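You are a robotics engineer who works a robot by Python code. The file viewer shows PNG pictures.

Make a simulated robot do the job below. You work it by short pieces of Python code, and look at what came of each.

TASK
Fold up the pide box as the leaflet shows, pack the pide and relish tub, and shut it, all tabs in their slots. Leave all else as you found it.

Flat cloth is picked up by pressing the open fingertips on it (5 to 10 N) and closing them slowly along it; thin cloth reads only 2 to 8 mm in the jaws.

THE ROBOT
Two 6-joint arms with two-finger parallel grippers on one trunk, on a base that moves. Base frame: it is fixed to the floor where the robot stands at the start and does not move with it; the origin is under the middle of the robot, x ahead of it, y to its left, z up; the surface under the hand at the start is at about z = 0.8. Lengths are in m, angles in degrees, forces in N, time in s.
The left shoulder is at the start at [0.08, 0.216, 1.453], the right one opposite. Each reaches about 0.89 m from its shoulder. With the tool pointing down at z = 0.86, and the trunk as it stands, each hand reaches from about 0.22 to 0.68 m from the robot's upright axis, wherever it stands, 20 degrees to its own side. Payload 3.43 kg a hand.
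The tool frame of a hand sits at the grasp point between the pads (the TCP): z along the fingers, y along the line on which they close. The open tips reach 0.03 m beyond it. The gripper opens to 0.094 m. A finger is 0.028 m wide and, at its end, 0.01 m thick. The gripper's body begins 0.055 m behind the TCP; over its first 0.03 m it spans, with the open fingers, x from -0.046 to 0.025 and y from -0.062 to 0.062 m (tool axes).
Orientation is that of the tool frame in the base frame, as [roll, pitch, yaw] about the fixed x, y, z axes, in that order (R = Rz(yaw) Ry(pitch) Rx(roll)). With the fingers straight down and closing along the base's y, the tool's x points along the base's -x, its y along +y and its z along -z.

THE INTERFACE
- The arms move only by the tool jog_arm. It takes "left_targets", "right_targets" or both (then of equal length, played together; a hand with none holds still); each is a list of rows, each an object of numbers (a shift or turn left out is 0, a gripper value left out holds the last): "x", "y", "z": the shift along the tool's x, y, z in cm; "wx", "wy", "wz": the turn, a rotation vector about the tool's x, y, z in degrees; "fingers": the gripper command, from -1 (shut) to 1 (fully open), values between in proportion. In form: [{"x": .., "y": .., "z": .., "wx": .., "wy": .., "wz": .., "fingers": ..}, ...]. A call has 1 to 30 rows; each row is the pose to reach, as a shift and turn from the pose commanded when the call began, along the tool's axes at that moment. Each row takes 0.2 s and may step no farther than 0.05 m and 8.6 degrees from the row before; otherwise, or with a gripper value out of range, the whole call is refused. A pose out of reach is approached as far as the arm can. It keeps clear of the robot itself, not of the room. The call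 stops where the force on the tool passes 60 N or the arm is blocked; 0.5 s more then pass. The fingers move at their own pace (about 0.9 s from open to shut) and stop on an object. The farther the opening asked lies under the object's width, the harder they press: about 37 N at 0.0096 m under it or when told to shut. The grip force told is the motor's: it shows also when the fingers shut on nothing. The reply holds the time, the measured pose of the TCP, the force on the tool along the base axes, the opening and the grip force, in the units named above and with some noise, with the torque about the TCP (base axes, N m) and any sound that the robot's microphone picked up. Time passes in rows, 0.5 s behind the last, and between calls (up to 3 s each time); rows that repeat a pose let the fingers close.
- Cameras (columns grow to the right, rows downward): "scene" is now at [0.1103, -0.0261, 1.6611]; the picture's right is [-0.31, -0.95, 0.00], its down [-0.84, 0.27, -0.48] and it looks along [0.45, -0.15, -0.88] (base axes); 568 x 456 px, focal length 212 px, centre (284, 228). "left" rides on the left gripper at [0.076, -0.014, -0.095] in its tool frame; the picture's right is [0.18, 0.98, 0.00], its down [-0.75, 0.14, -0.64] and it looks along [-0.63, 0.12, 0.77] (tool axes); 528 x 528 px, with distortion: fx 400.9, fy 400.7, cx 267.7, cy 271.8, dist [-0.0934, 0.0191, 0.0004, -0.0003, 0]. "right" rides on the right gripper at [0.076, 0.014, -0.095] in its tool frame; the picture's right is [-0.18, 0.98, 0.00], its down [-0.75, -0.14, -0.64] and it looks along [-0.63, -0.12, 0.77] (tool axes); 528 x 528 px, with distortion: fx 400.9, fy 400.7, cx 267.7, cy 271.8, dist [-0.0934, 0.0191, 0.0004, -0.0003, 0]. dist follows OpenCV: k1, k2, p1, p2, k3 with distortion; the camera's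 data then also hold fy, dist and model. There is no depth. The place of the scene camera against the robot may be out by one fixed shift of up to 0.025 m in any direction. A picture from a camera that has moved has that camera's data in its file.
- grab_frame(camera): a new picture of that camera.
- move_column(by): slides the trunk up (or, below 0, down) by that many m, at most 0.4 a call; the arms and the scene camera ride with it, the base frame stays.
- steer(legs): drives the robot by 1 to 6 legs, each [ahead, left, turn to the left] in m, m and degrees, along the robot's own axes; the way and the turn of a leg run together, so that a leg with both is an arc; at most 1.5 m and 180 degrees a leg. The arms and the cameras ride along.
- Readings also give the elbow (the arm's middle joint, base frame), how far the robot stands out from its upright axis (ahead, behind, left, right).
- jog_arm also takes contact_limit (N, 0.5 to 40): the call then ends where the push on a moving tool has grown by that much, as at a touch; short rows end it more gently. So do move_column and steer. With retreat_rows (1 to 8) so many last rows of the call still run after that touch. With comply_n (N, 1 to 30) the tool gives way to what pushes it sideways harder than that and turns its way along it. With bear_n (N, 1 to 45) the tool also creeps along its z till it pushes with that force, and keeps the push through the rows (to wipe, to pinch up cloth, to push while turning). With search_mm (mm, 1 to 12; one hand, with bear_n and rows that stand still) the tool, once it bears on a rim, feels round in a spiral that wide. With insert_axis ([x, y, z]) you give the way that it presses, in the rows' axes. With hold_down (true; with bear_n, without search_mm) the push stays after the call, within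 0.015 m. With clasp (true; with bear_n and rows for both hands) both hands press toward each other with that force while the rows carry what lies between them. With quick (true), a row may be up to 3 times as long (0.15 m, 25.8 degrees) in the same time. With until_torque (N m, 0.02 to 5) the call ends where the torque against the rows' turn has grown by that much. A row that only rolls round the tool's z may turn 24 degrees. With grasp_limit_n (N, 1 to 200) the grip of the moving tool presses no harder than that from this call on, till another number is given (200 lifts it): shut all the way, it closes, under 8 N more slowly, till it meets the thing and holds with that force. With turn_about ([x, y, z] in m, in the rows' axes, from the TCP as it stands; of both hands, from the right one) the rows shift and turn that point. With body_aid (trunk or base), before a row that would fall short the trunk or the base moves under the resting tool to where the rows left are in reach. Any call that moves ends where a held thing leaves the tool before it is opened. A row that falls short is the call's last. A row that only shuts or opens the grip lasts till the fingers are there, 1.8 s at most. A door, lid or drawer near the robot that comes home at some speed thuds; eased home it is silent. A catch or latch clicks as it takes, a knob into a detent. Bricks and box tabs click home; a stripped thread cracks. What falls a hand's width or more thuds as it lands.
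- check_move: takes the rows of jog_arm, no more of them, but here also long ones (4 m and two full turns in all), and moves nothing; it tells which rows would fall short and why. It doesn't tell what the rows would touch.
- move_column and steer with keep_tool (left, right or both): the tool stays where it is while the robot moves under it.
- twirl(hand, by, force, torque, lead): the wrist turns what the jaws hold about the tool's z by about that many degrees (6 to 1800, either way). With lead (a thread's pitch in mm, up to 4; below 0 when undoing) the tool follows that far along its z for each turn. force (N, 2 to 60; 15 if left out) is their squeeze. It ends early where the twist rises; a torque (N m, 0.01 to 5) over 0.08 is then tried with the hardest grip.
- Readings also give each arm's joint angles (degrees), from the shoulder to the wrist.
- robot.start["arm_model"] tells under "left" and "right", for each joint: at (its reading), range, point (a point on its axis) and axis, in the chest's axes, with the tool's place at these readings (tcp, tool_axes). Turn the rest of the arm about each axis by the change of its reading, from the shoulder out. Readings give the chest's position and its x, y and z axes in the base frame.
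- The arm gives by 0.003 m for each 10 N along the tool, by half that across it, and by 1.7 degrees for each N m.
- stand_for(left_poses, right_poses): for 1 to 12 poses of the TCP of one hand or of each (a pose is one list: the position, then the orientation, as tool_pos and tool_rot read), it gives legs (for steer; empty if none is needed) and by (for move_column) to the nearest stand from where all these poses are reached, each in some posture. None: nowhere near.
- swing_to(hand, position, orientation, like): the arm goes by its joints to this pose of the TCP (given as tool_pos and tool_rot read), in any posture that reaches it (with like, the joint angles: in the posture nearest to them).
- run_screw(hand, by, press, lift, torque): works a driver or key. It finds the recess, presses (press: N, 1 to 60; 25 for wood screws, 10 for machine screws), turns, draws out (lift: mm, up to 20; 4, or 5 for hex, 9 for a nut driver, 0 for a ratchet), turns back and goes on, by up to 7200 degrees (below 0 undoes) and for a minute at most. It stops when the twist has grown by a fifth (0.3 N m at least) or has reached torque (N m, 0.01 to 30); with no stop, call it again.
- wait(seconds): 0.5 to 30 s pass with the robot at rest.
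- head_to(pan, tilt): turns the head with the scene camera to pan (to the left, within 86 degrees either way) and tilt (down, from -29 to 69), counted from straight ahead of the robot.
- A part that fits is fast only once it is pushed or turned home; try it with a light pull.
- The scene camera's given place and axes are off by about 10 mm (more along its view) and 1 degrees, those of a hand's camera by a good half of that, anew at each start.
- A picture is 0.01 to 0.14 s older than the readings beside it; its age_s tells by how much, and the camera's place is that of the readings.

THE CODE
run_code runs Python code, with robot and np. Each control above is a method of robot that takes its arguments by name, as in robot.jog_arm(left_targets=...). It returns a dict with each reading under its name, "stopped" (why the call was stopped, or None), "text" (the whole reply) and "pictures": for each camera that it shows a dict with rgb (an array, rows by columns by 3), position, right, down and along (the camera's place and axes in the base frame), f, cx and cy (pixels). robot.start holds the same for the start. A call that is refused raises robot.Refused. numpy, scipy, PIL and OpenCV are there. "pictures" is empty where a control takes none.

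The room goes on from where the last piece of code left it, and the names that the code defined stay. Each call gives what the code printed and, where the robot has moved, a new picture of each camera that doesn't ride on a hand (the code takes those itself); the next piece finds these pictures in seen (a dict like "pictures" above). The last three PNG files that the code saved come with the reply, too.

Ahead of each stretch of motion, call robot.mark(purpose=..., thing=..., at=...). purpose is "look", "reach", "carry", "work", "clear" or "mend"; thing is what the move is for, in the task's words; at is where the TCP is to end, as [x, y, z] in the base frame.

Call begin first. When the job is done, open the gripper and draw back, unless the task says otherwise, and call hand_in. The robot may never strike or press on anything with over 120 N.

Request:
begin()

```text
The code runs in /workdir/runs/start0.
time: 0.0
left_tool_pos: [0.5232, 0.0417, 1.0228]
left_tool_rot: [180.0, 0.0, 180.0]
left_wrist_force: [0.3, -0.3, 0.0]
left_torque: [-0.02, 0.0, -0.01]
left_opening: 0.0941
left_finger_force: 0.1
left_joint angles: [-21.5, 22.2, 0.0, 92.3, 0.0, -114.5, 21.5]
left_elbow: [0.2374, 0.1513, 1.1325]
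right_tool_pos: [0.4814, -0.3598, 0.9726]
right_tool_rot: [-180.0, 0.1, -179.9]
right_wrist_force: [-0.2, -0.7, 0.0]
right_torque: [-0.02, 0.02, 0.02]
right_opening: 0.0942
right_finger_force: 0.1
right_joint angles: [19.6, 12.6, 0.0, 96.9, 0.0, -109.4, -19.6]
right_elbow: [0.1903, -0.2537, 1.1072]
trunk travel left (down, up): [-0.784, 0.056]
robot x, y, heading: [0.0008, 0.003, -0.0]
stands out: [0.574, 0.332, 0.306, 0.421]
chest position: [0.0007, 0.0003, 1.4519]
chest axes: [[1.0, 0.0, -0.0002], [0.0, 1.0, 0.0001], [0.0002, -0.0001, 1.0]]
head pan, tilt: [-18.0, 61.5]
at 0 s; pictures: scene
```

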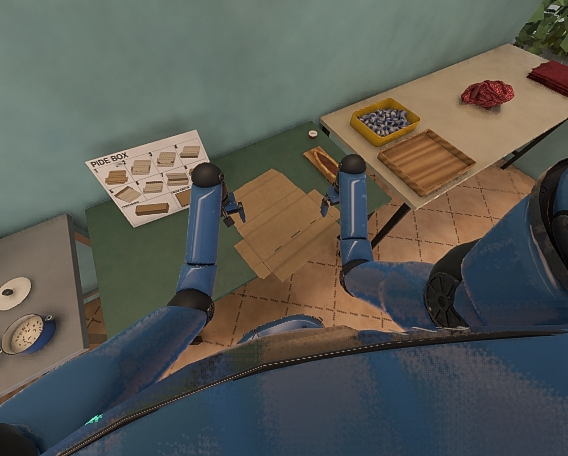

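```python
from PIL import Image
import cv2
print(robot.start.keys())
print(robot.start['text'])
def save(p,name,scale=1,crop=None):
    im=Image.fromarray(p['rgb'])
    if crop: im=im.crop(crop)
    if scale!=1: im=im.resize((int(im.width*scale),int(im.height*scale)),Image.LANCZOS)
    im.save(name)
pics={}
for c in ['scene','left','right']:
    r=robot.grab_frame(camera=c)
    p=r['pictures'][c]; pics[c]=p
    print(c,{k:v for k,v in p.items() if k!='rgb'})
save(pics['scene'],'s.png',4,(70,100,400,310))
save(pics['left'],'l.png',2)
save(pics['right'],'r.png',2)
print(robot.start['arm_model'])
```

```text
dict_keys(['stopped', 'text', 'time', 'left_tool_pos', 'left_tool_rot', 'left_wrist_force', 'left_torque', 'left_opening', 'left_finger_force', 'left_joint angles', 'left_elbow', 'right_tool_pos', 'right_tool_rot', 'right_wrist_force', 'right_torque', 'right_opening', 'right_finger_force', 'right_joint angles', 'right_elbow', 'trunk travel left (down, up)', 'robot x, y, heading', 'stands out', 'chest position', 'chest axes', 'head pan, tilt', 'pictures', 'arm_model'])
time: 0.0
left_tool_pos: [0.5232, 0.0417, 1.0228]
left_tool_rot: [180.0, 0.0, 180.0]
left_wrist_force: [0.3, -0.3, 0.0]
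left_torque: [-0.02, 0.0, -0.01]
left_opening: 0.0941
left_finger_force: 0.1
left_joint angles: [-21.5, 22.2, 0.0, 92.3, 0.0, -114.5, 21.5]
left_elbow: [0.2374, 0.1513, 1.1325]
right_tool_pos: [0.4814, -0.3598, 0.9726]
right_tool_rot: [-180.0, 0.1, -179.9]
right_wrist_force: [-0.2, -0.7, 0.0]
right_torque: [-0.02, 0.02, 0.02]
right_opening: 0.0942
right_finger_force: 0.1
right_joint angles: [19.6, 12.6, 0.0, 96.9, 0.0, -109.4, -19.6]
right_elbow: [0.1903, -0.2537, 1.1072]
trunk travel left (down, up): [-0.784, 0.056]
robot x, y, heading: [0.0008, 0.003, -0.0]
stands out: [0.574, 0.332, 0.306, 0.421]
chest position: [0.0007, 0.0003, 1.4519]
chest axes: [[1.0, 0.0, -0.0002], [0.0, 1.0, 0.0001], [0.0002, -0.0001, 1.0]]
head pan, tilt: [-18.0, 61.5]
scene {'position': array([ 0.1103, -0.0261,  1.6611]), 'right': array([-0.3086, -0.9512,  0.    ]), 'down': array([-0.8362,  0.2713, -0.4765]), 'along': array([ 0.4533, -0.1471, -0.8792]), 'f': 212.3, 'cx': 284.0, 'cy': 228.0, 'age_s': 0.019}
left {'position': array([0.446 , 0.0262, 1.1171]), 'right': array([-1.844e-01,  9.828e-01,  2.000e-04]), 'down': array([0.7539, 0.1413, 0.6416]), 'along': array([ 0.6305,  0.1185, -0.7671]), 'f': 400.9, 'cx': 267.7, 'cy': 271.8, 'fy': 400.7, 'dist': array([-0.0934,  0.0191,  0.0004, -0.0003,  0.    ]), 'model': 'radial', 'age_s': 0.037}
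right {'position': array([ 0.4059, -0.3453,  1.0671]), 'right': array([1.846e-01, 9.828e-01, 5.000e-04]), 'down': array([ 0.754 , -0.142 ,  0.6414]), 'along': array([ 0.6305, -0.118 , -0.7672]), 'f': 400.9, 'cx': 267.7, 'cy': 271.8, 'fy': 400.7, 'dist': array([-0.0934,  0.0191,  0.0004, -0.0003,  0.    ]), 'model': 'radial', 'age_s': 0.022}
{'left': {'at': [-21.47, 22.23, 0.0, 92.3, 0.0, -114.53, 21.47], 'range': [[-107.0, 107.0], [-66.0, 124.0], [0.0, 0.0], [2.0, 147.0], [-164.0, 164.0], [-115.0, 115.0], [-172.0, 172.0]], 'point': [[0.0796, 0.2157, 0.1021], [0.0797, 0.2157, 0.0002], [0.118, 0.2007, -0.1004], [0.2392, 0.153, -0.3212], [0.3395, 0.1135, -0.3127], [0.5223, 0.0416, -0.223], [0.5224, 0.0416, -0.293]], 'axis': [[-0.0002, 0.0001, 1.0], [-0.366, -0.9306, 0.0], [0.0, 0.0, 0.0], [-0.366, -0.9306, 0.0], [-0.8465, 0.3329, -0.4154], [-0.366, -0.9306, -0.0001], [-0.0003, 0.0, 1.0]], 'slides': [False, False, False, False, False, False, False], 'tcp': [0.5224, 0.0416, -0.428], 'tool_axes': [[-1.0, 0.0, -0.0003], [0.0, 1.0, 0.0], [0.0003, 0.0, -1.0]]}, 'right': {'at': [19.64, 12.56, 0.0, 96.87, 0.0, -109.43, -19.63], 'range': [[-107.0, 107.0], [-66.0, 124.0], [0.0, 0.0], [2.0, 147.0], [-164.0, 164.0], [-115.0, 115.0], [-172.0, 172.0]], 'point': [[0.0796, -0.2155, 0.1021], [0.0797, -0.2155, 0.0002], [0.1019, -0.2235, -0.1059], [0.188, -0.2542, -0.3455], [0.2898, -0.2905, -0.3465], [0.4816, -0.3589, -0.2746], [0.4816, -0.3589, -0.3446]], 'axis': [[0.0002, -0.0001, -1.0], [-0.336, -0.9419, 0.0], [0.0, 0.0, 0.0], [-0.336, -0.9419, 0.0], [0.8881, -0.3169, 0.3329], [-0.3361, -0.9418, 0.0001], [0.0003, -0.0002, -1.0]], 'slides': [False, False, False, False, False, False, False], 'tcp': [0.4817, -0.359, -0.4796], 'tool_axes': [[-1.0, 0.0001, -0.0003], [0.0001, 1.0, -0.0002], [0.0003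, -0.0002, -1.0]]}}
at 0 s; pictures: s.png, l.png, r.png
```

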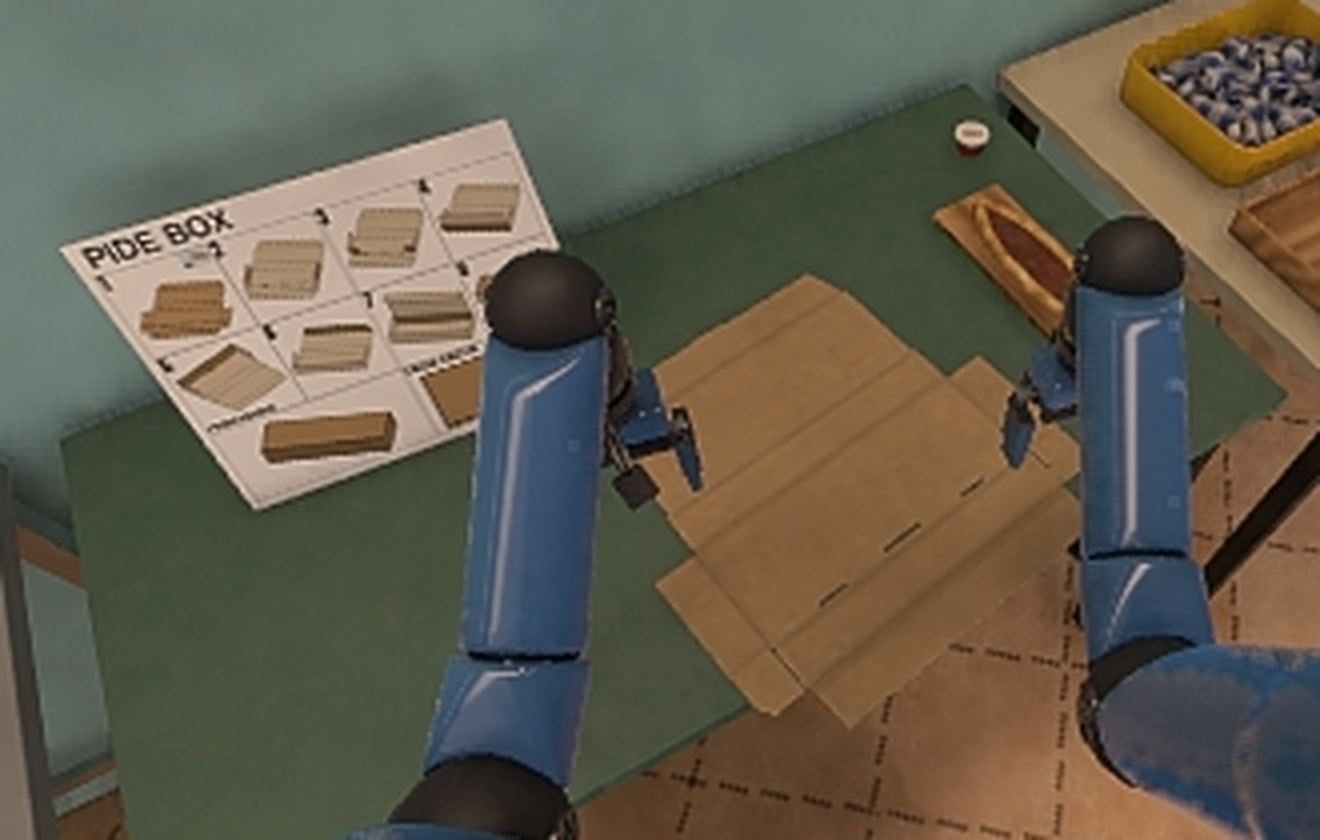

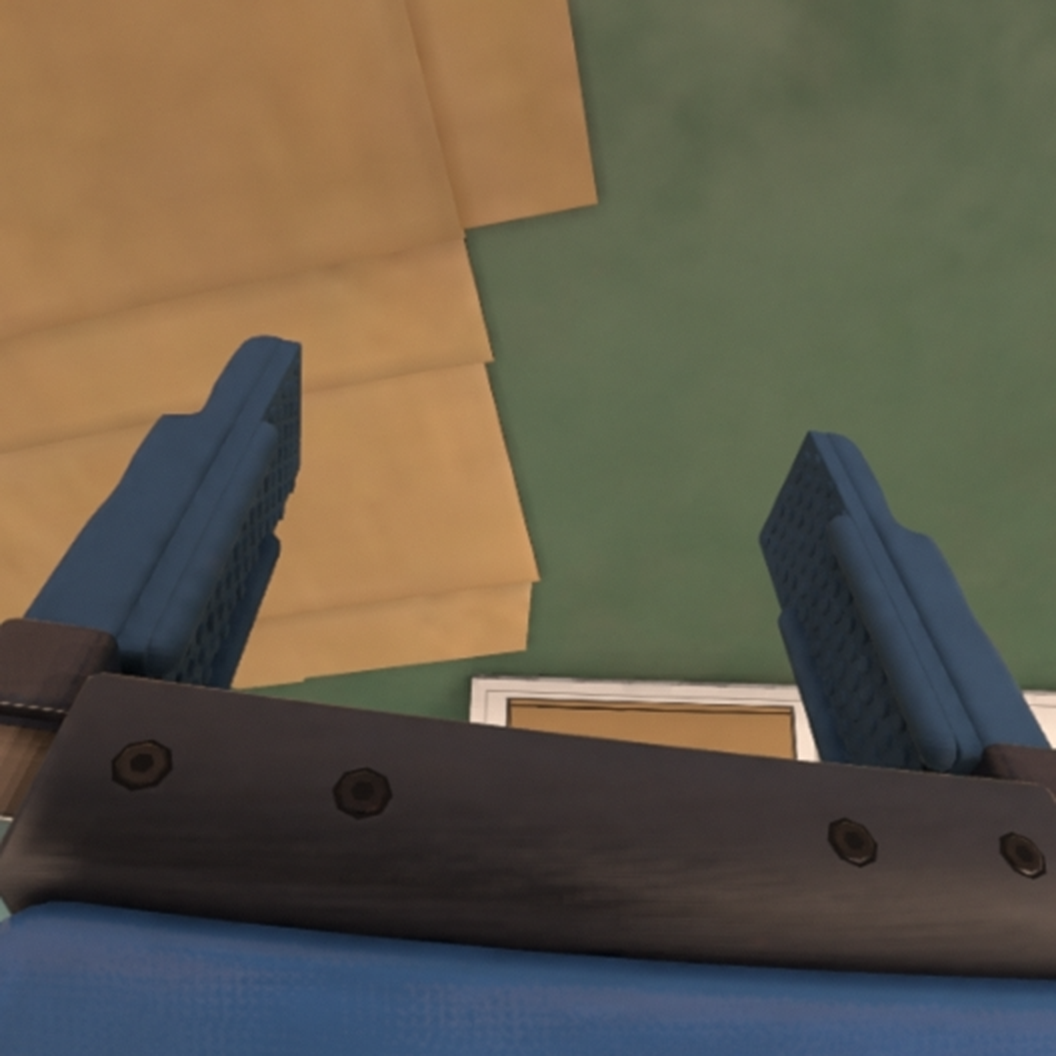

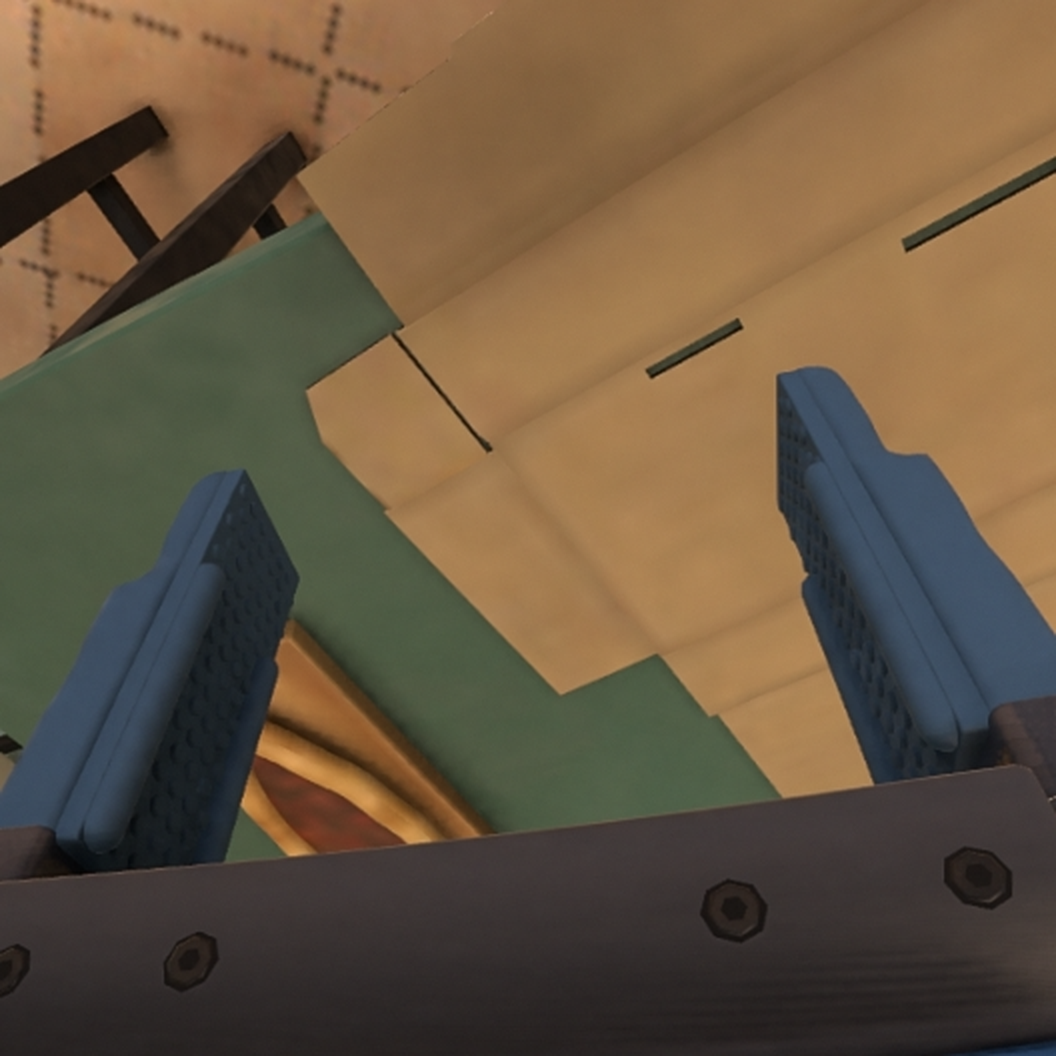

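```python
from scipy.spatial.transform import Rotation as Rot
def proj(p,P):
    P=np.atleast_2d(np.asarray(P,float))-p['position']
    x=P@p['right'];y=P@p['down'];z=P@p['along']
    u=x/z;v=y/z
    if 'dist' in p:
        k1,k2,p1,p2,k3=p['dist'];r2=u*u+v*v
        f=1+k1*r2+k2*r2**2+k3*r2**3
        u,v=u*f+2*p1*u*v+p2*(r2+2*u*u), v*f+p1*(r2+2*v*v)+2*p2*u*v
    out=np.stack([p['cx']+p['f']*u,p['cy']+p.get('fy',p['f'])*v],-1)
    out[z<=0]=-1e4
    return out
def ray(p,uv):
    uv=np.atleast_2d(np.asarray(uv,float))
    K=np.array([[p['f'],0,p['cx']],[0,p.get('fy',p['f']),p['cy']],[0,0,1]])
    n=cv2.undistortPoints(uv.reshape(-1,1,2),K,np.asarray(p.get('dist',np.zeros(5)),float)).reshape(-1,2)
    d=n[:,:1]*p['right']+n[:,1:]*p['down']+p['along']
    return d/np.linalg.norm(d,axis=1,keepdims=True)
def onz(p,uv,z):
    d=ray(p,uv);t=(z-p['position'][2])/d[:,2]
    return p['position']+d*t[:,None]
def topdown(p,z,xr,yr,res=0.001,grid=0.05):
    xs=np.arange(xr[1],xr[0],-res);ys=np.arange(yr[1],yr[0],-res)
    X,Y=np.meshgrid(xs,ys,indexing='ij')
    uv=proj(p,np.stack([X.ravel(),Y.ravel(),np.full(X.size,z)],1)).reshape(X.shape+(2,)).astype(np.float32)
    im=cv2.remap(p['rgb'],uv[...,0],uv[...,1],cv2.INTER_CUBIC)
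    im=np.ascontiguousarray(im)
    if grid:
        for x in np.arange(np.ceil(xr[0]/grid)*grid,xr[1],grid):
            r=int(round((xr[1]-x)/res)); cv2.putText(im,'%.2f'%x,(0,r),0,0.4,(255,255,0),1)
            for y in np.arange(np.ceil(yr[0]/grid)*grid,yr[1],grid):
                c=int(round((yr[1]-y)/res)); cv2.drawMarker(im,(c,r),(0,255,255),cv2.MARKER_CROSS,5,1)
        for y in np.arange(np.ceil(yr[0]/grid)*grid,yr[1],grid):
            c=int(round((yr[1]-y)/res)); cv2.putText(im,'%.2f'%y,(c-15,12),0,0.4,(255,255,0),1)
    return im
def avg(cam,n=8):
    ps=[robot.grab_frame(camera=cam)['pictures'][cam] for i in range(n)]
    p=dict(ps[-1]); p['rgb']=np.mean([q['rgb'] for q in ps],0).round().astype(np.uint8); return p
S0=avg('scene',10)
Image.fromarray(topdown(S0,0.8,(0.2,0.95),(-0.7,0.55))).save('td.png')
save(S0,'lf.png',9,(80,125,220,232))
a=topdown(pics['left'],0.8,(0.25,0.9),(-0.6,0.2));b=topdown(pics['right'],0.8,(0.25,0.9),(-0.6,0.2))
Image.fromarray(np.hstack([a,b])).save('td2.png')
```

```text
at 0 s; pictures: td.png, lf.png, td2.png
```

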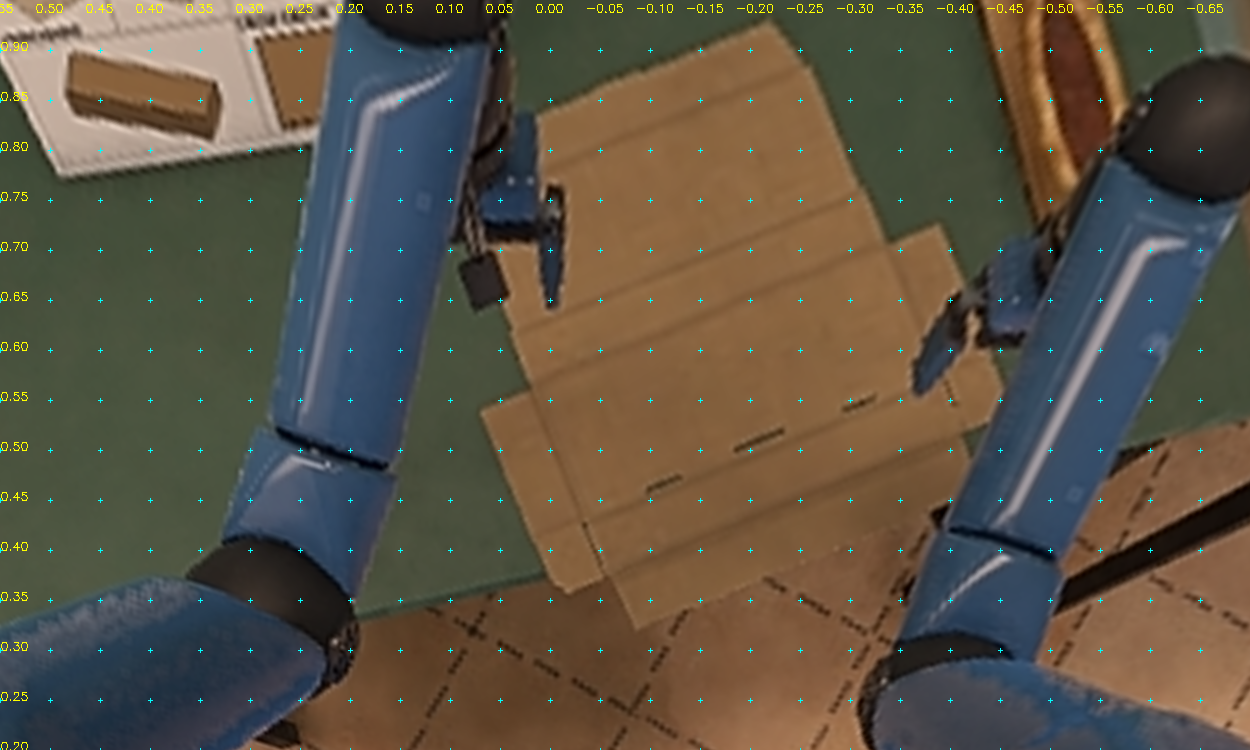

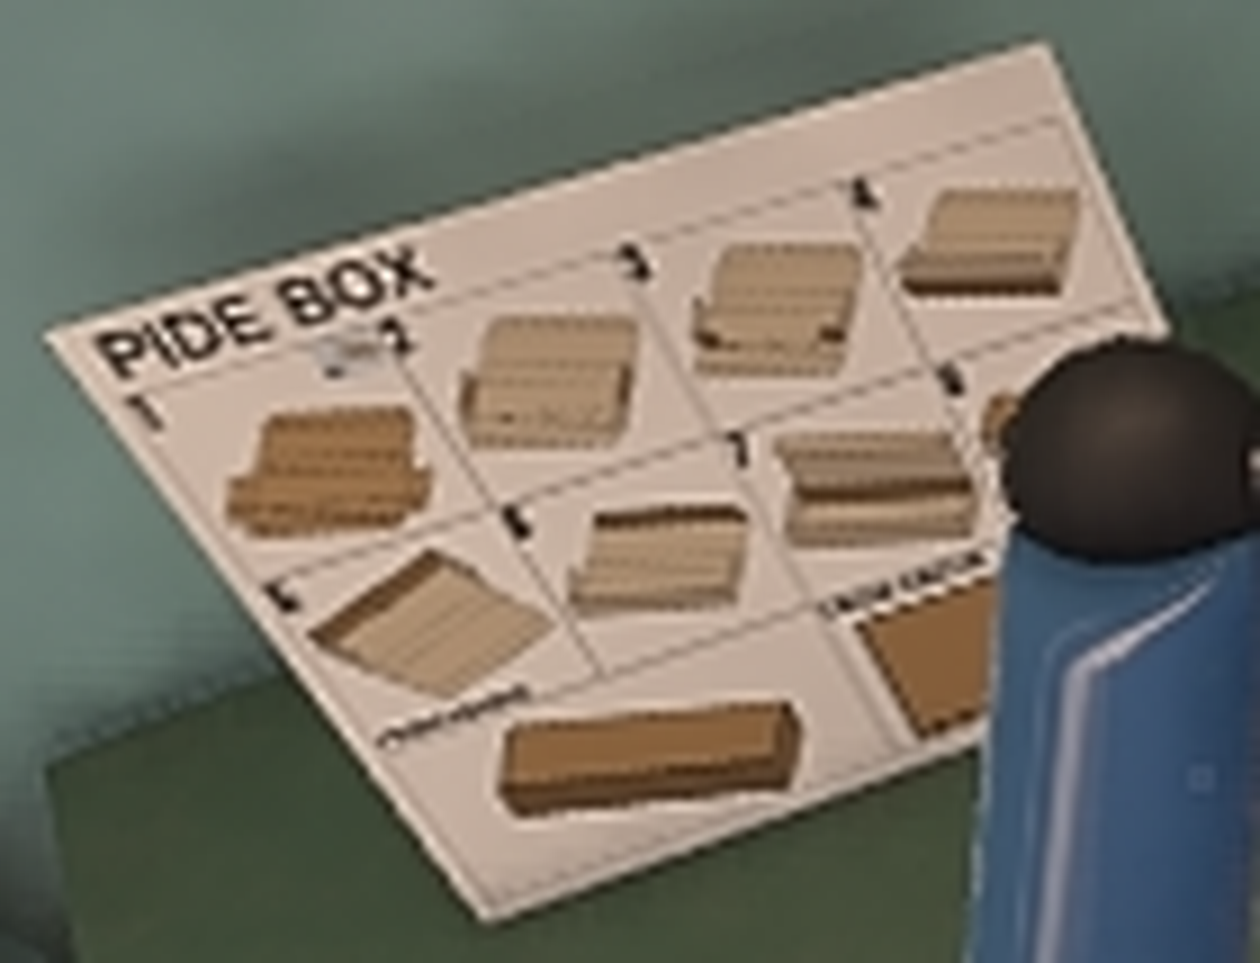

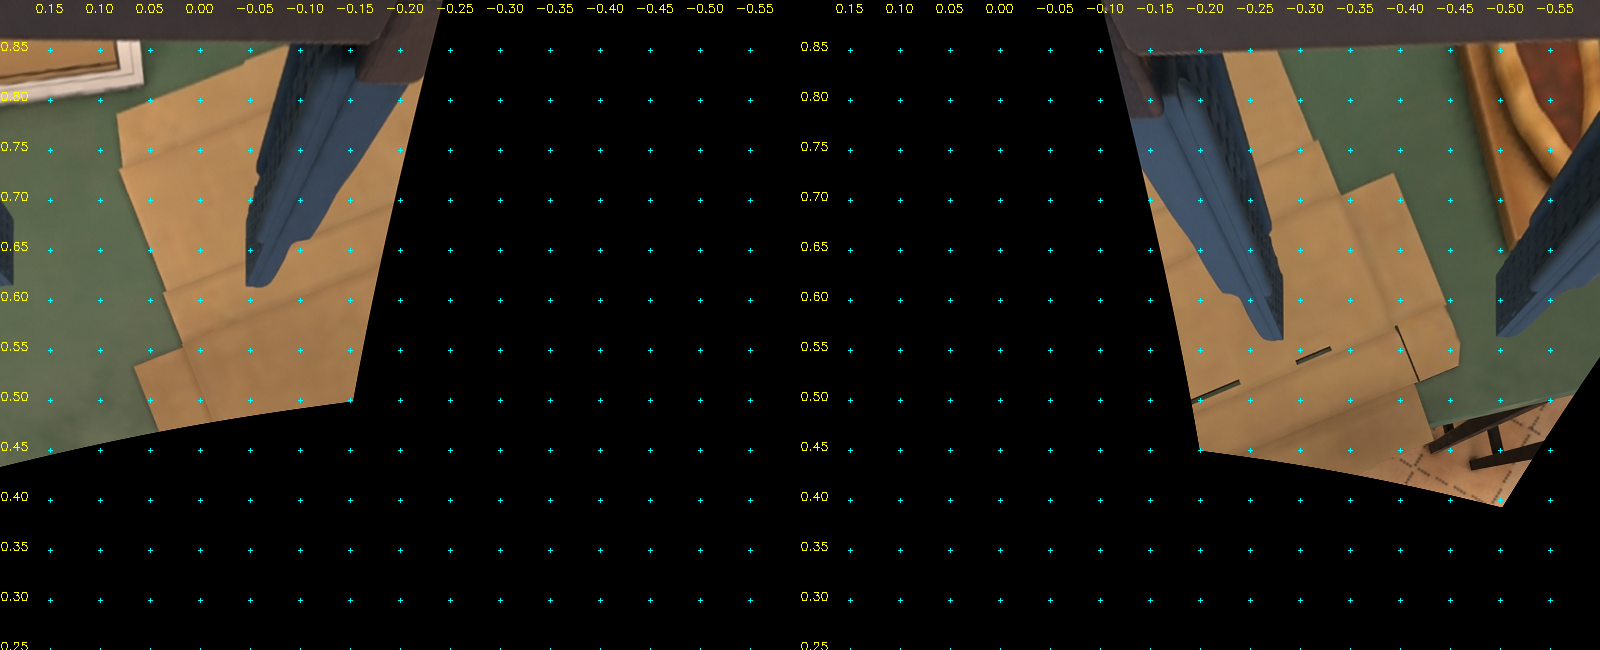

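```python
from scipy.optimize import least_squares
BL=onz(S0,[[80+485/9-.5,125+925/9-.5]],0.8)[0]
BR=onz(pics['left'],[[472/2,677/2]],0.8)[0]
print(BL,BR)
uvTL=[80+42/9-.5,125+335/9-.5];uvTR=[80+1047/9-.5,125+40/9-.5]
ex=(BR-BL)/np.linalg.norm(BR-BL);n=np.array([-ex[1],ex[0],0])
def res(q):
    up=n*q[0]+np.array([0,0,q[1]])
    return np.r_[proj(S0,BL+up)[0]-uvTL,proj(S0,BR+up)[0]-uvTR]
s=least_squares(res,[0.1,0.3]);print(s.x,s.fun,n)
LC=(BL+BR)/2+0.5*(n*s.x[0]+np.array([0,0,s.x[1]]));print(LC)

# ---- motion helpers
ST={'r':robot.start}
def upd(r):
    ST['r']=r; return r
def cur(h):
    r=ST['r']; return np.array(r[h+'_tool_pos'],float),Rot.from_euler('xyz',r[h+'_tool_rot'],degrees=True)
def mkrows(h,poses,base=None):
    p0,R0=base if base is not None else cur(h)
    rows=[]
    for q in poses:
        p,R=q[0],q[1]
        d=R0.inv().apply(np.asarray(p)-p0)*100; w=(R0.inv()*R).as_rotvec(degrees=True)
        row=dict(x=float(d[0]),y=float(d[1]),z=float(d[2]),wx=float(w[0]),wy=float(w[1]),wz=float(w[2]))
        if len(q)>2 and q[2] is not None: row['fingers']=float(q[2])
        rows.append(row)
    return rows
def show(r,keys=None):
    upd(r)
    print('t',r.get('time'),'stopped:',r.get('stopped'))
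    for h in ['left','right']:
        if keys and h[0] not in keys: continue
        print(' ',h,r[h+'_tool_pos'],r[h+'_tool_rot'],'F',r[h+'_wrist_force'],'T',r[h+'_torque'],'op',r[h+'_opening'],'gf',r[h+'_finger_force'],'J',r[h+'_joint angles'])
    known=('time','left_','right_','trunk','robot x','stands','chest','head')
    for l in r['text'].split('\n'):
        if not l.startswith(known): print('  >',l)
    return r
def camR(h,R):
    s=1 if h=='left' else -1
    return R
RD=Rot.from_euler('xyz',[180,0,180],degrees=True)
def Rz(a): return Rot.from_euler('z',a,degrees=True)
def Ry(a): return Rot.from_euler('y',a,degrees=True)
def Rx(a): return Rot.from_euler('x',a,degrees=True)
CAMT={}
for h in ['left','right']:
    p0,R0=cur(h);p=pics[h]
    CAMT[h]={k:R0.inv().apply(p[k]-(p0 if k=='position' else 0)) for k in ['position','right','down','along']}
print(CAMT)
def vcam(h,p0,R0):
    c=dict(pics[h])
    for k in ['right','down','along']: c[k]=R0.apply(CAMT[h][k])
    c['position']=p0+R0.apply(CAMT[h]['position']);return c
up=n*s.x[0]+np.array([0,0,s.x[1]])
LCOR=np.array([BL,BR,BR+up,BL+up])
print(LCOR)
```

```text
[0.7726971  0.49079113 0.8       ] [0.81641889 0.05702304 0.8       ]
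[0.14843543 0.27845892] [-0.43041385 -1.41827826  2.58389832  0.75133187] [0.99495853 0.10028718 0.        ]
[0.86840154 0.28135017 0.93922946]
{'left': {'position': array([ 0.0772, -0.0155, -0.0943]), 'right': array([ 1.844e-01,  9.828e-01, -2.000e-04]), 'down': array([-0.7539,  0.1413, -0.6416]), 'along': array([-0.6305,  0.1185,  0.7671])}, 'right': {'position': array([ 0.07530953,  0.01463175, -0.09463158]), 'right': array([-1.86315616e-01,  9.82476315e-01, -1.74818336e-04]), 'down': array([-0.75486932, -0.14331576, -0.64008348]), 'along': array([-0.62895312, -0.11910025,  0.7682989 ])}}
[[0.7726971  0.49079113 0.8       ]
 [0.81641889 0.05702304 0.8       ]
 [0.96410599 0.07190921 1.07845892]
 [0.92038419 0.5056773  1.07845892]]
at 0 s; pictures: none, as the robot has not moved
```

```python
def LP(u,v): return BL+(BR-BL)*u+up*v
for pos,pitch,yaw in [([0.66,0.26,1.08],37,-5),([0.66,0.26,1.08],45,-5),([0.66,0.26,1.08],50,-5),([0.64,0.26,1.08],48,-7),([0.64,0.26,1.08],48,-10)]:
    R=Rz(yaw)*Ry(-pitch)*RD
    c=vcam('left',np.array(pos),R)
    print(pos,pitch,yaw)
    for v in [0,0.3,0.58,0.86]:
        print('   ',v,proj(c,[LP(0.02,v),LP(0.5,v),LP(0.98,v)]).round().tolist())
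```

```text
[0.66, 0.26, 1.08] 37 -5
    0 [[562.0, 11.0], [313.0, -13.0], [76.0, -19.0]]
    0.3 [[541.0, 127.0], [302.0, 103.0], [76.0, 91.0]]
    0.58 [[521.0, 227.0], [293.0, 204.0], [77.0, 187.0]]
    0.86 [[500.0, 318.0], [284.0, 296.0], [80.0, 275.0]]
[0.66, 0.26, 1.08] 45 -5
    0 [[604.0, -43.0], [327.0, -73.0], [69.0, -82.0]]
    0.3 [[565.0, 90.0], [312.0, 59.0], [74.0, 43.0]]
    0.58 [[534.0, 195.0], [300.0, 166.0], [79.0, 145.0]]
    0.86 [[505.0, 286.0], [290.0, 259.0], [86.0, 234.0]]
[0.66, 0.26, 1.08] 50 -5
    0 [[638.0, -82.0], [338.0, -115.0], [62.0, -127.0]]
    0.3 [[584.0, 66.0], [320.0, 29.0], [72.0, 11.0]]
    0.58 [[544.0, 175.0], [305.0, 142.0], [80.0, 118.0]]
    0.86 [[509.0, 266.0], [293.0, 235.0], [89.0, 209.0]]
[0.64, 0.26, 1.08] 48 -7
    0 [[614.0, -50.0], [335.0, -74.0], [86.0, -77.0]]
    0.3 [[572.0, 84.0], [321.0, 56.0], [93.0, 43.0]]
    0.58 [[538.0, 188.0], [310.0, 160.0], [100.0, 141.0]]
    0.86 [[508.0, 275.0], [299.0, 248.0], [107.0, 224.0]]
[0.64, 0.26, 1.08] 48 -10
    0 [[637.0, -62.0], [346.0, -73.0], [101.0, -67.0]]
    0.3 [[593.0, 79.0], [334.0, 57.0], [109.0, 50.0]]
    0.58 [[559.0, 187.0], [323.0, 161.0], [117.0, 145.0]]
    0.86 [[529.0, 277.0], [314.0, 250.0], [124.0, 227.0]]
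at 0 s; pictures: none, as the robot has not moved
```

```python
from scipy.spatial.transform import Slerp
def interp(a,b,n,ease=False):
    # a,b: (p,R,f); n poses after a up to b
    sl=Slerp([0,1],Rot.concatenate([a[1],b[1]]))
    out=[]
    for i in range(1,n+1):
        t=i/n
        if ease: t=0.5*t+0.5*(3*t*t-2*t**3)
        f=None
        if len(b)>2 and b[2] is not None:
            f=b[2] if (len(a)<3 or a[2] is None) else a[2]+(b[2]-a[2])*t
        out.append((np.asarray(a[0])*(1-t)+np.asarray(b[0])*t,sl(t),f))
    return out
def nsteps(a,b,v=0.035,w=6.5):
    return max(1,int(np.ceil(max(np.linalg.norm(np.asarray(a[0])-np.asarray(b[0]))/v,np.degrees((a[1].inv()*b[1]).magnitude())/w))))
def path(h,wps,v=0.035,w=6.5,start=None):
    a=start if start is not None else cur(h); out=[]
    for b in wps:
        out+=interp(a,b,nsteps(a,b,v,w)); a=b
    return out
tgt=(np.array([0.65,0.26,1.09]),Rz(1)*Ry(-44)*RD,1)
c=vcam('left',*tgt[:2])
for v in [0,0.3,0.58,0.86]: print('   ',v,proj(c,[LP(0.02,v),LP(0.5,v),LP(0.98,v)]).round().tolist())
rows=mkrows('left',path('left',[tgt]))
print(robot.check_move(left_targets=rows)['text'])
robot.mark(purpose='look',thing='leaflet',at=tgt[0].tolist())
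r=show(robot.jog_arm(left_targets=rows))
print(r['pictures'].keys())
L1=avg('left',6)
Image.fromarray(L1['rgb'][::-1,::-1]).resize((1584,1584),Image.LANCZOS).crop((0,500,1584,1584)).save('l.png')
```

```text
0 [[550.0, -17.0], [305.0, -66.0], [47.0, -98.0]]
    0.3 [[517.0, 100.0], [288.0, 59.0], [48.0, 29.0]]
    0.58 [[488.0, 195.0], [273.0, 161.0], [51.0, 133.0]]
    0.86 [[461.0, 279.0], [261.0, 251.0], [54.0, 224.0]]
every row is in reach
t 2.2 stopped: None
  left [0.6487, 0.2567, 1.0919] [180.0, 43.8, -179.1] F [-0.6, -0.8, 0.1] T [0.0, -0.02, -0.01] op 0.0941 gf 0.1 J [5.2, 15.9, 0.0, 104.2, 3.1, -76.4, -3.9]
  right [0.4816, -0.3599, 0.9722] [-180.0, 0.1, -179.9] F [-1.3, -0.2, 0.2] T [0.0, 0.0, 0.0] op 0.0942 gf 0.0 J [19.6, 12.6, 0.0, 96.8, 0.0, -109.4, -19.6]
  > left joints allow a turn about the tool's z of: [160.0, -170.0]
dict_keys([])
at 2 s; pictures: scene, l.png
```

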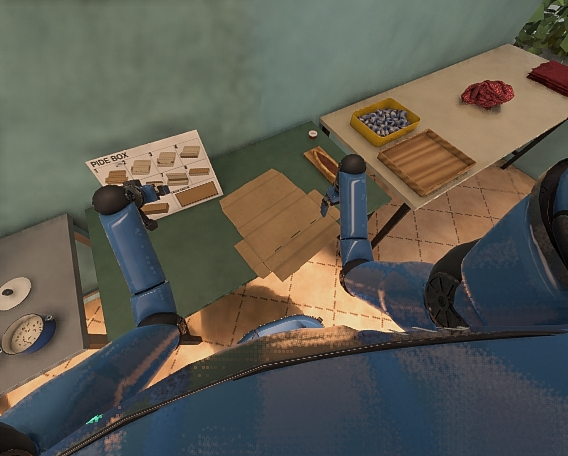

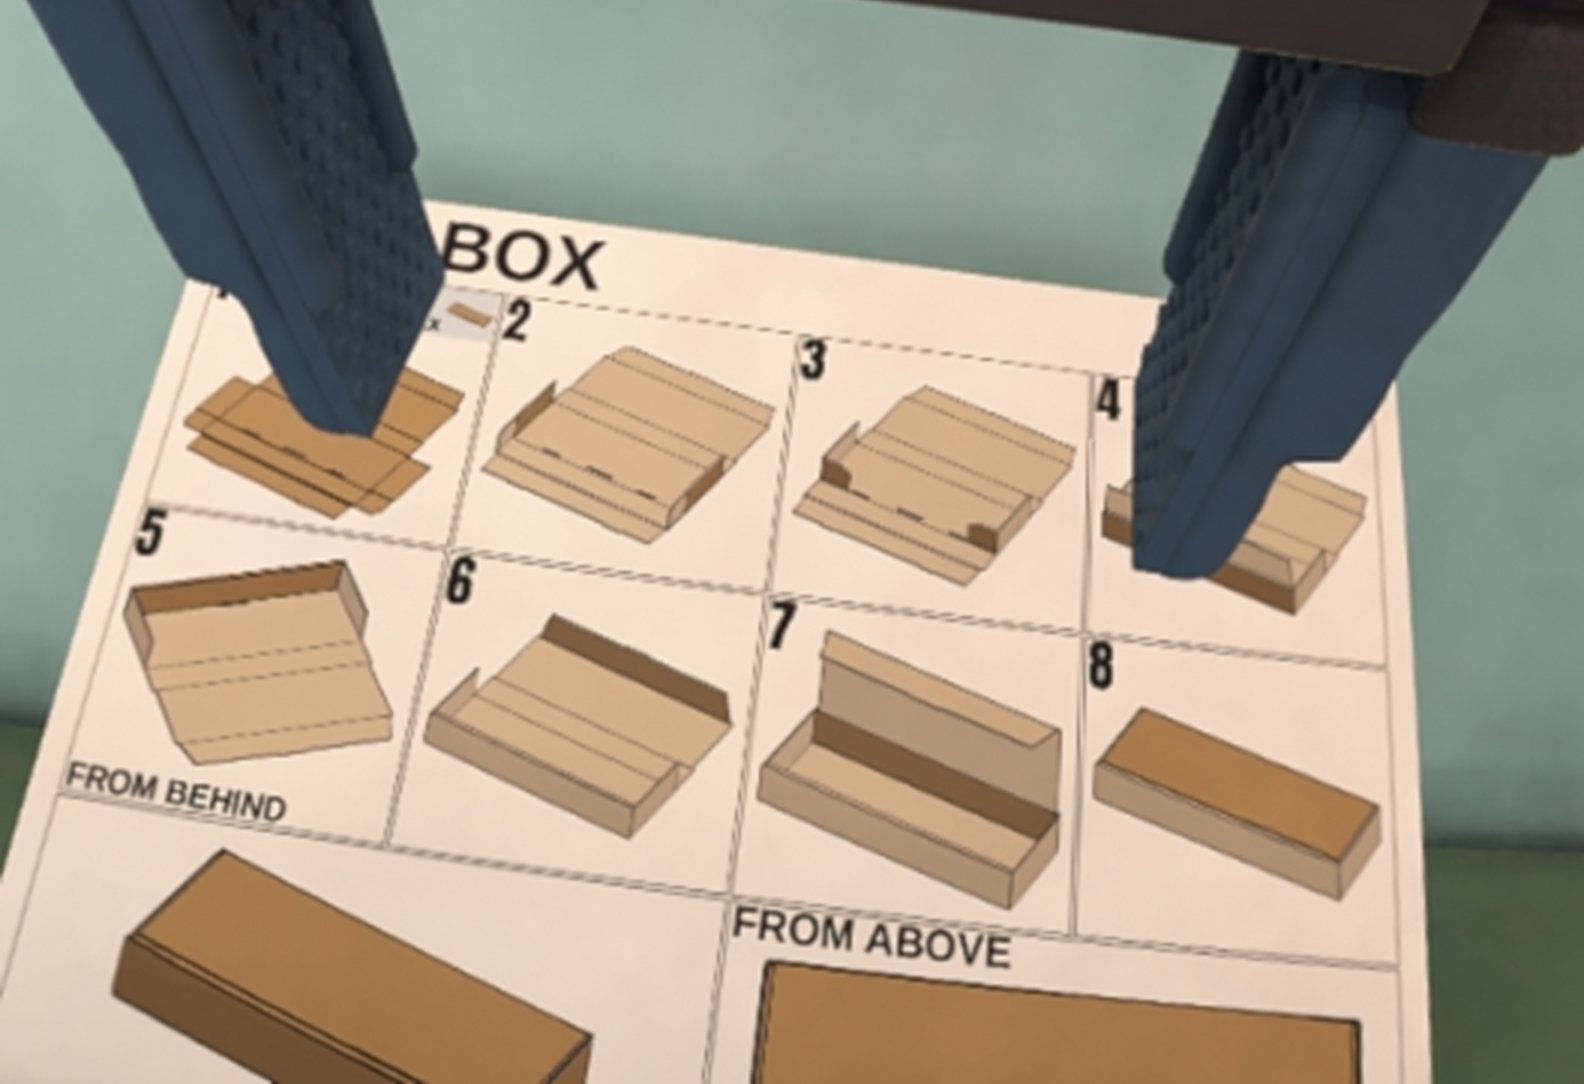

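```python
im=Image.fromarray(L1['rgb'][::-1,::-1])
im.crop((130,260,480,390)).resize((1750,650),Image.BICUBIC).save('a.png')
im.crop((10,340,480,528)).resize((1880,752),Image.BICUBIC).save('b.png')
S1=avg('scene',12)
Image.fromarray(topdown(S1,0.8,(0.25,1.15),(-0.75,0.2),res=0.0008)).save('td.png')
```

```text
at 2 s; pictures: a.png, b.png, td.png
```

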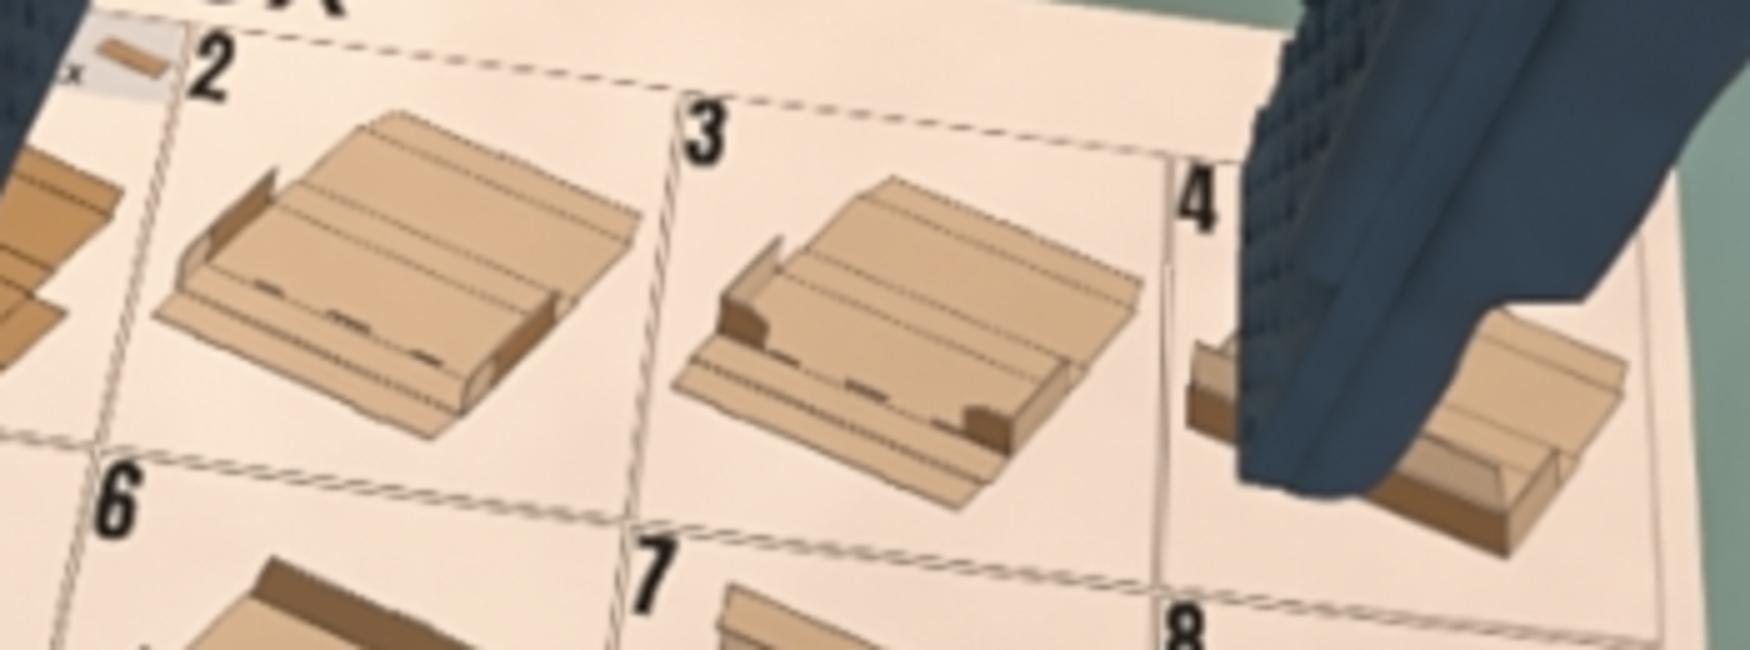

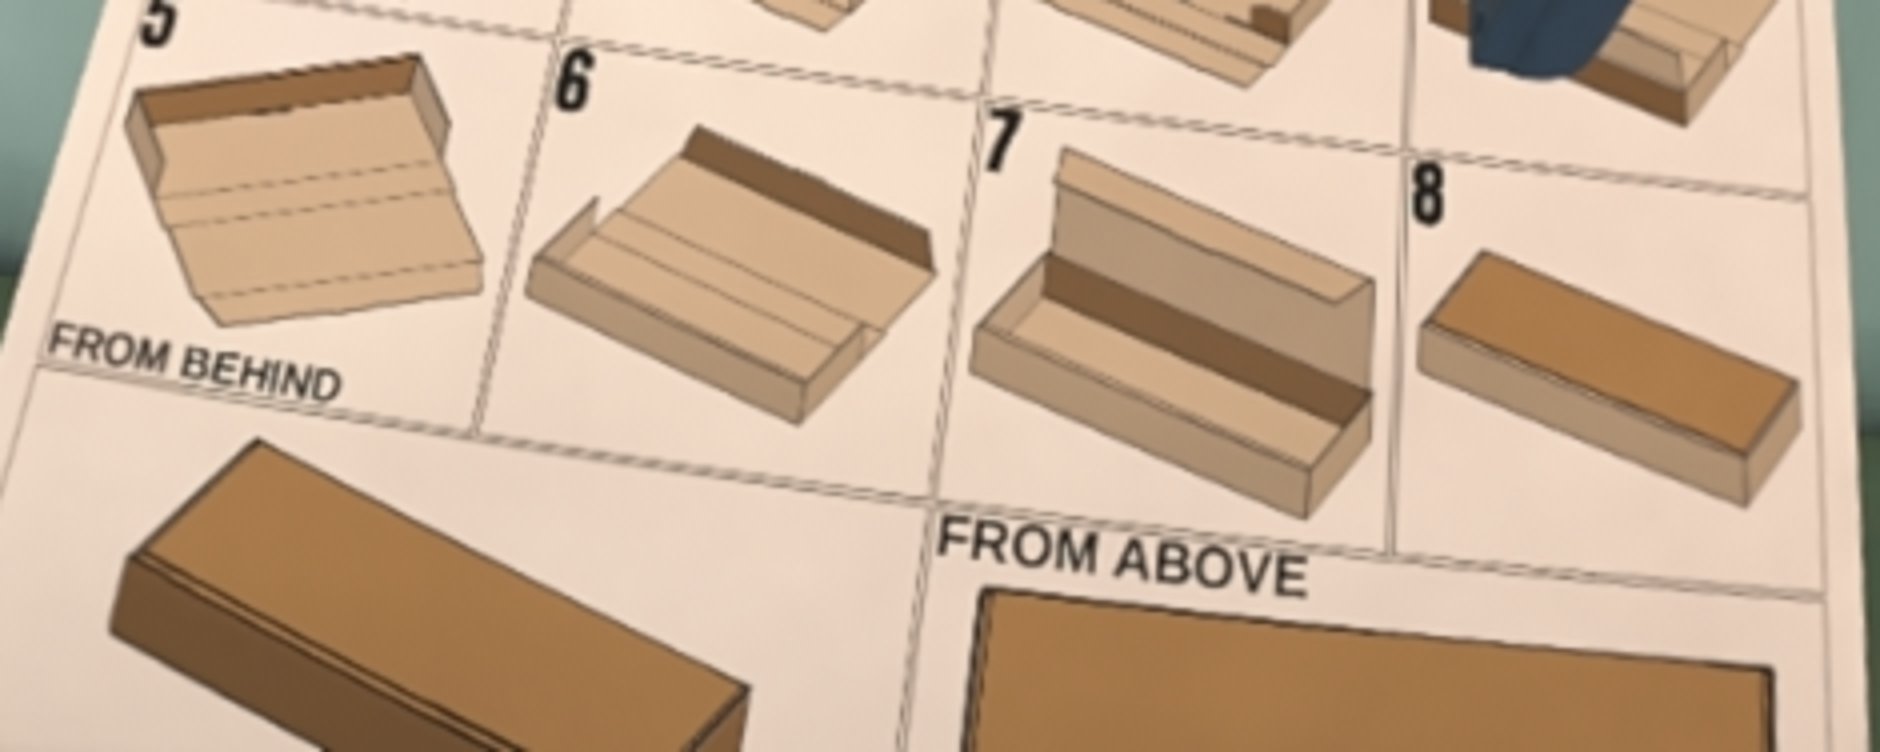

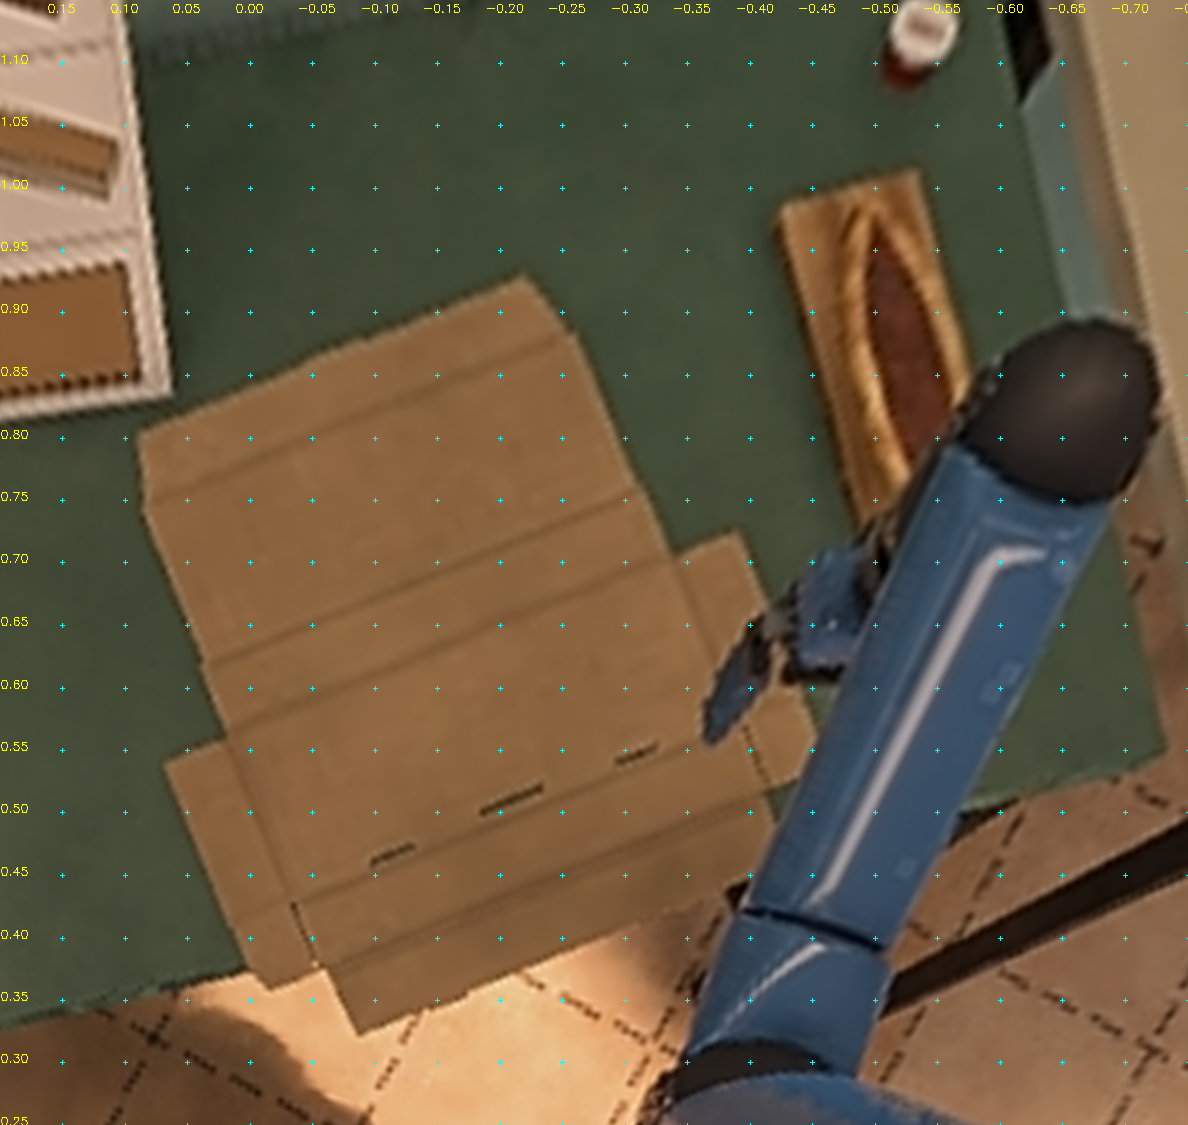

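```python
BOX={'o':np.array([0.497,-0.213,0.8]),'a':22.0}
def B(x,y,z=0.0,box=None):
    box=box or BOX
    return box['o']+Rz(box['a']).apply([x,y,z])
def toB(P,box=None):
    box=box or BOX
    return Rz(-box['a']).apply(np.asarray(P)-box['o'])
def boxview(p,z,xr,yr,res=0.0005,grid=0.02,box=None):
    box=box or BOX
    xs=np.arange(xr[1],xr[0],-res);ys=np.arange(yr[1],yr[0],-res)
    X,Y=np.meshgrid(xs,ys,indexing='ij')
    P=box['o']+Rz(box['a']).apply(np.stack([X.ravel(),Y.ravel(),np.full(X.size,z)],1))
    uv=proj(p,P).reshape(X.shape+(2,)).astype(np.float32)
    im=np.ascontiguousarray(cv2.remap(p['rgb'],uv[...,0],uv[...,1],cv2.INTER_CUBIC))
    if grid:
        for x in np.arange(np.ceil(xr[0]/grid)*grid,xr[1],grid):
            r=int(round((xr[1]-x)/res)); cv2.putText(im,'%d'%round(x*1000),(0,r+4),0,0.4,(255,255,0),1)
            for y in np.arange(np.ceil(yr[0]/grid)*grid,yr[1],grid):
                c=int(round((yr[1]-y)/res)); cv2.drawMarker(im,(c,r),(0,255,255),cv2.MARKER_CROSS,3,1)
        for y in np.arange(np.ceil(yr[0]/grid)*grid,yr[1],grid):
            c=int(round((yr[1]-y)/res)); cv2.putText(im,'%d'%round(y*1000),(c-15,12),0,0.4,(255,255,0),1)
    return im
R0=avg('right',10)
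Image.fromarray(boxview(R0,0.0,(-0.14,0.26),(-0.3,0.06),res=0.0003)).save('a.png')
Image.fromarray(boxview(pics['left'],0.0,(0.02,0.44),(-0.05,0.3),res=0.0004)).save('b.png')
Image.fromarray(boxview(S1,0.0,(-0.16,0.44),(-0.3,0.3),res=0.0005)).save('c.png')
```

```text
at 2 s; pictures: a.png, b.png, c.png
```

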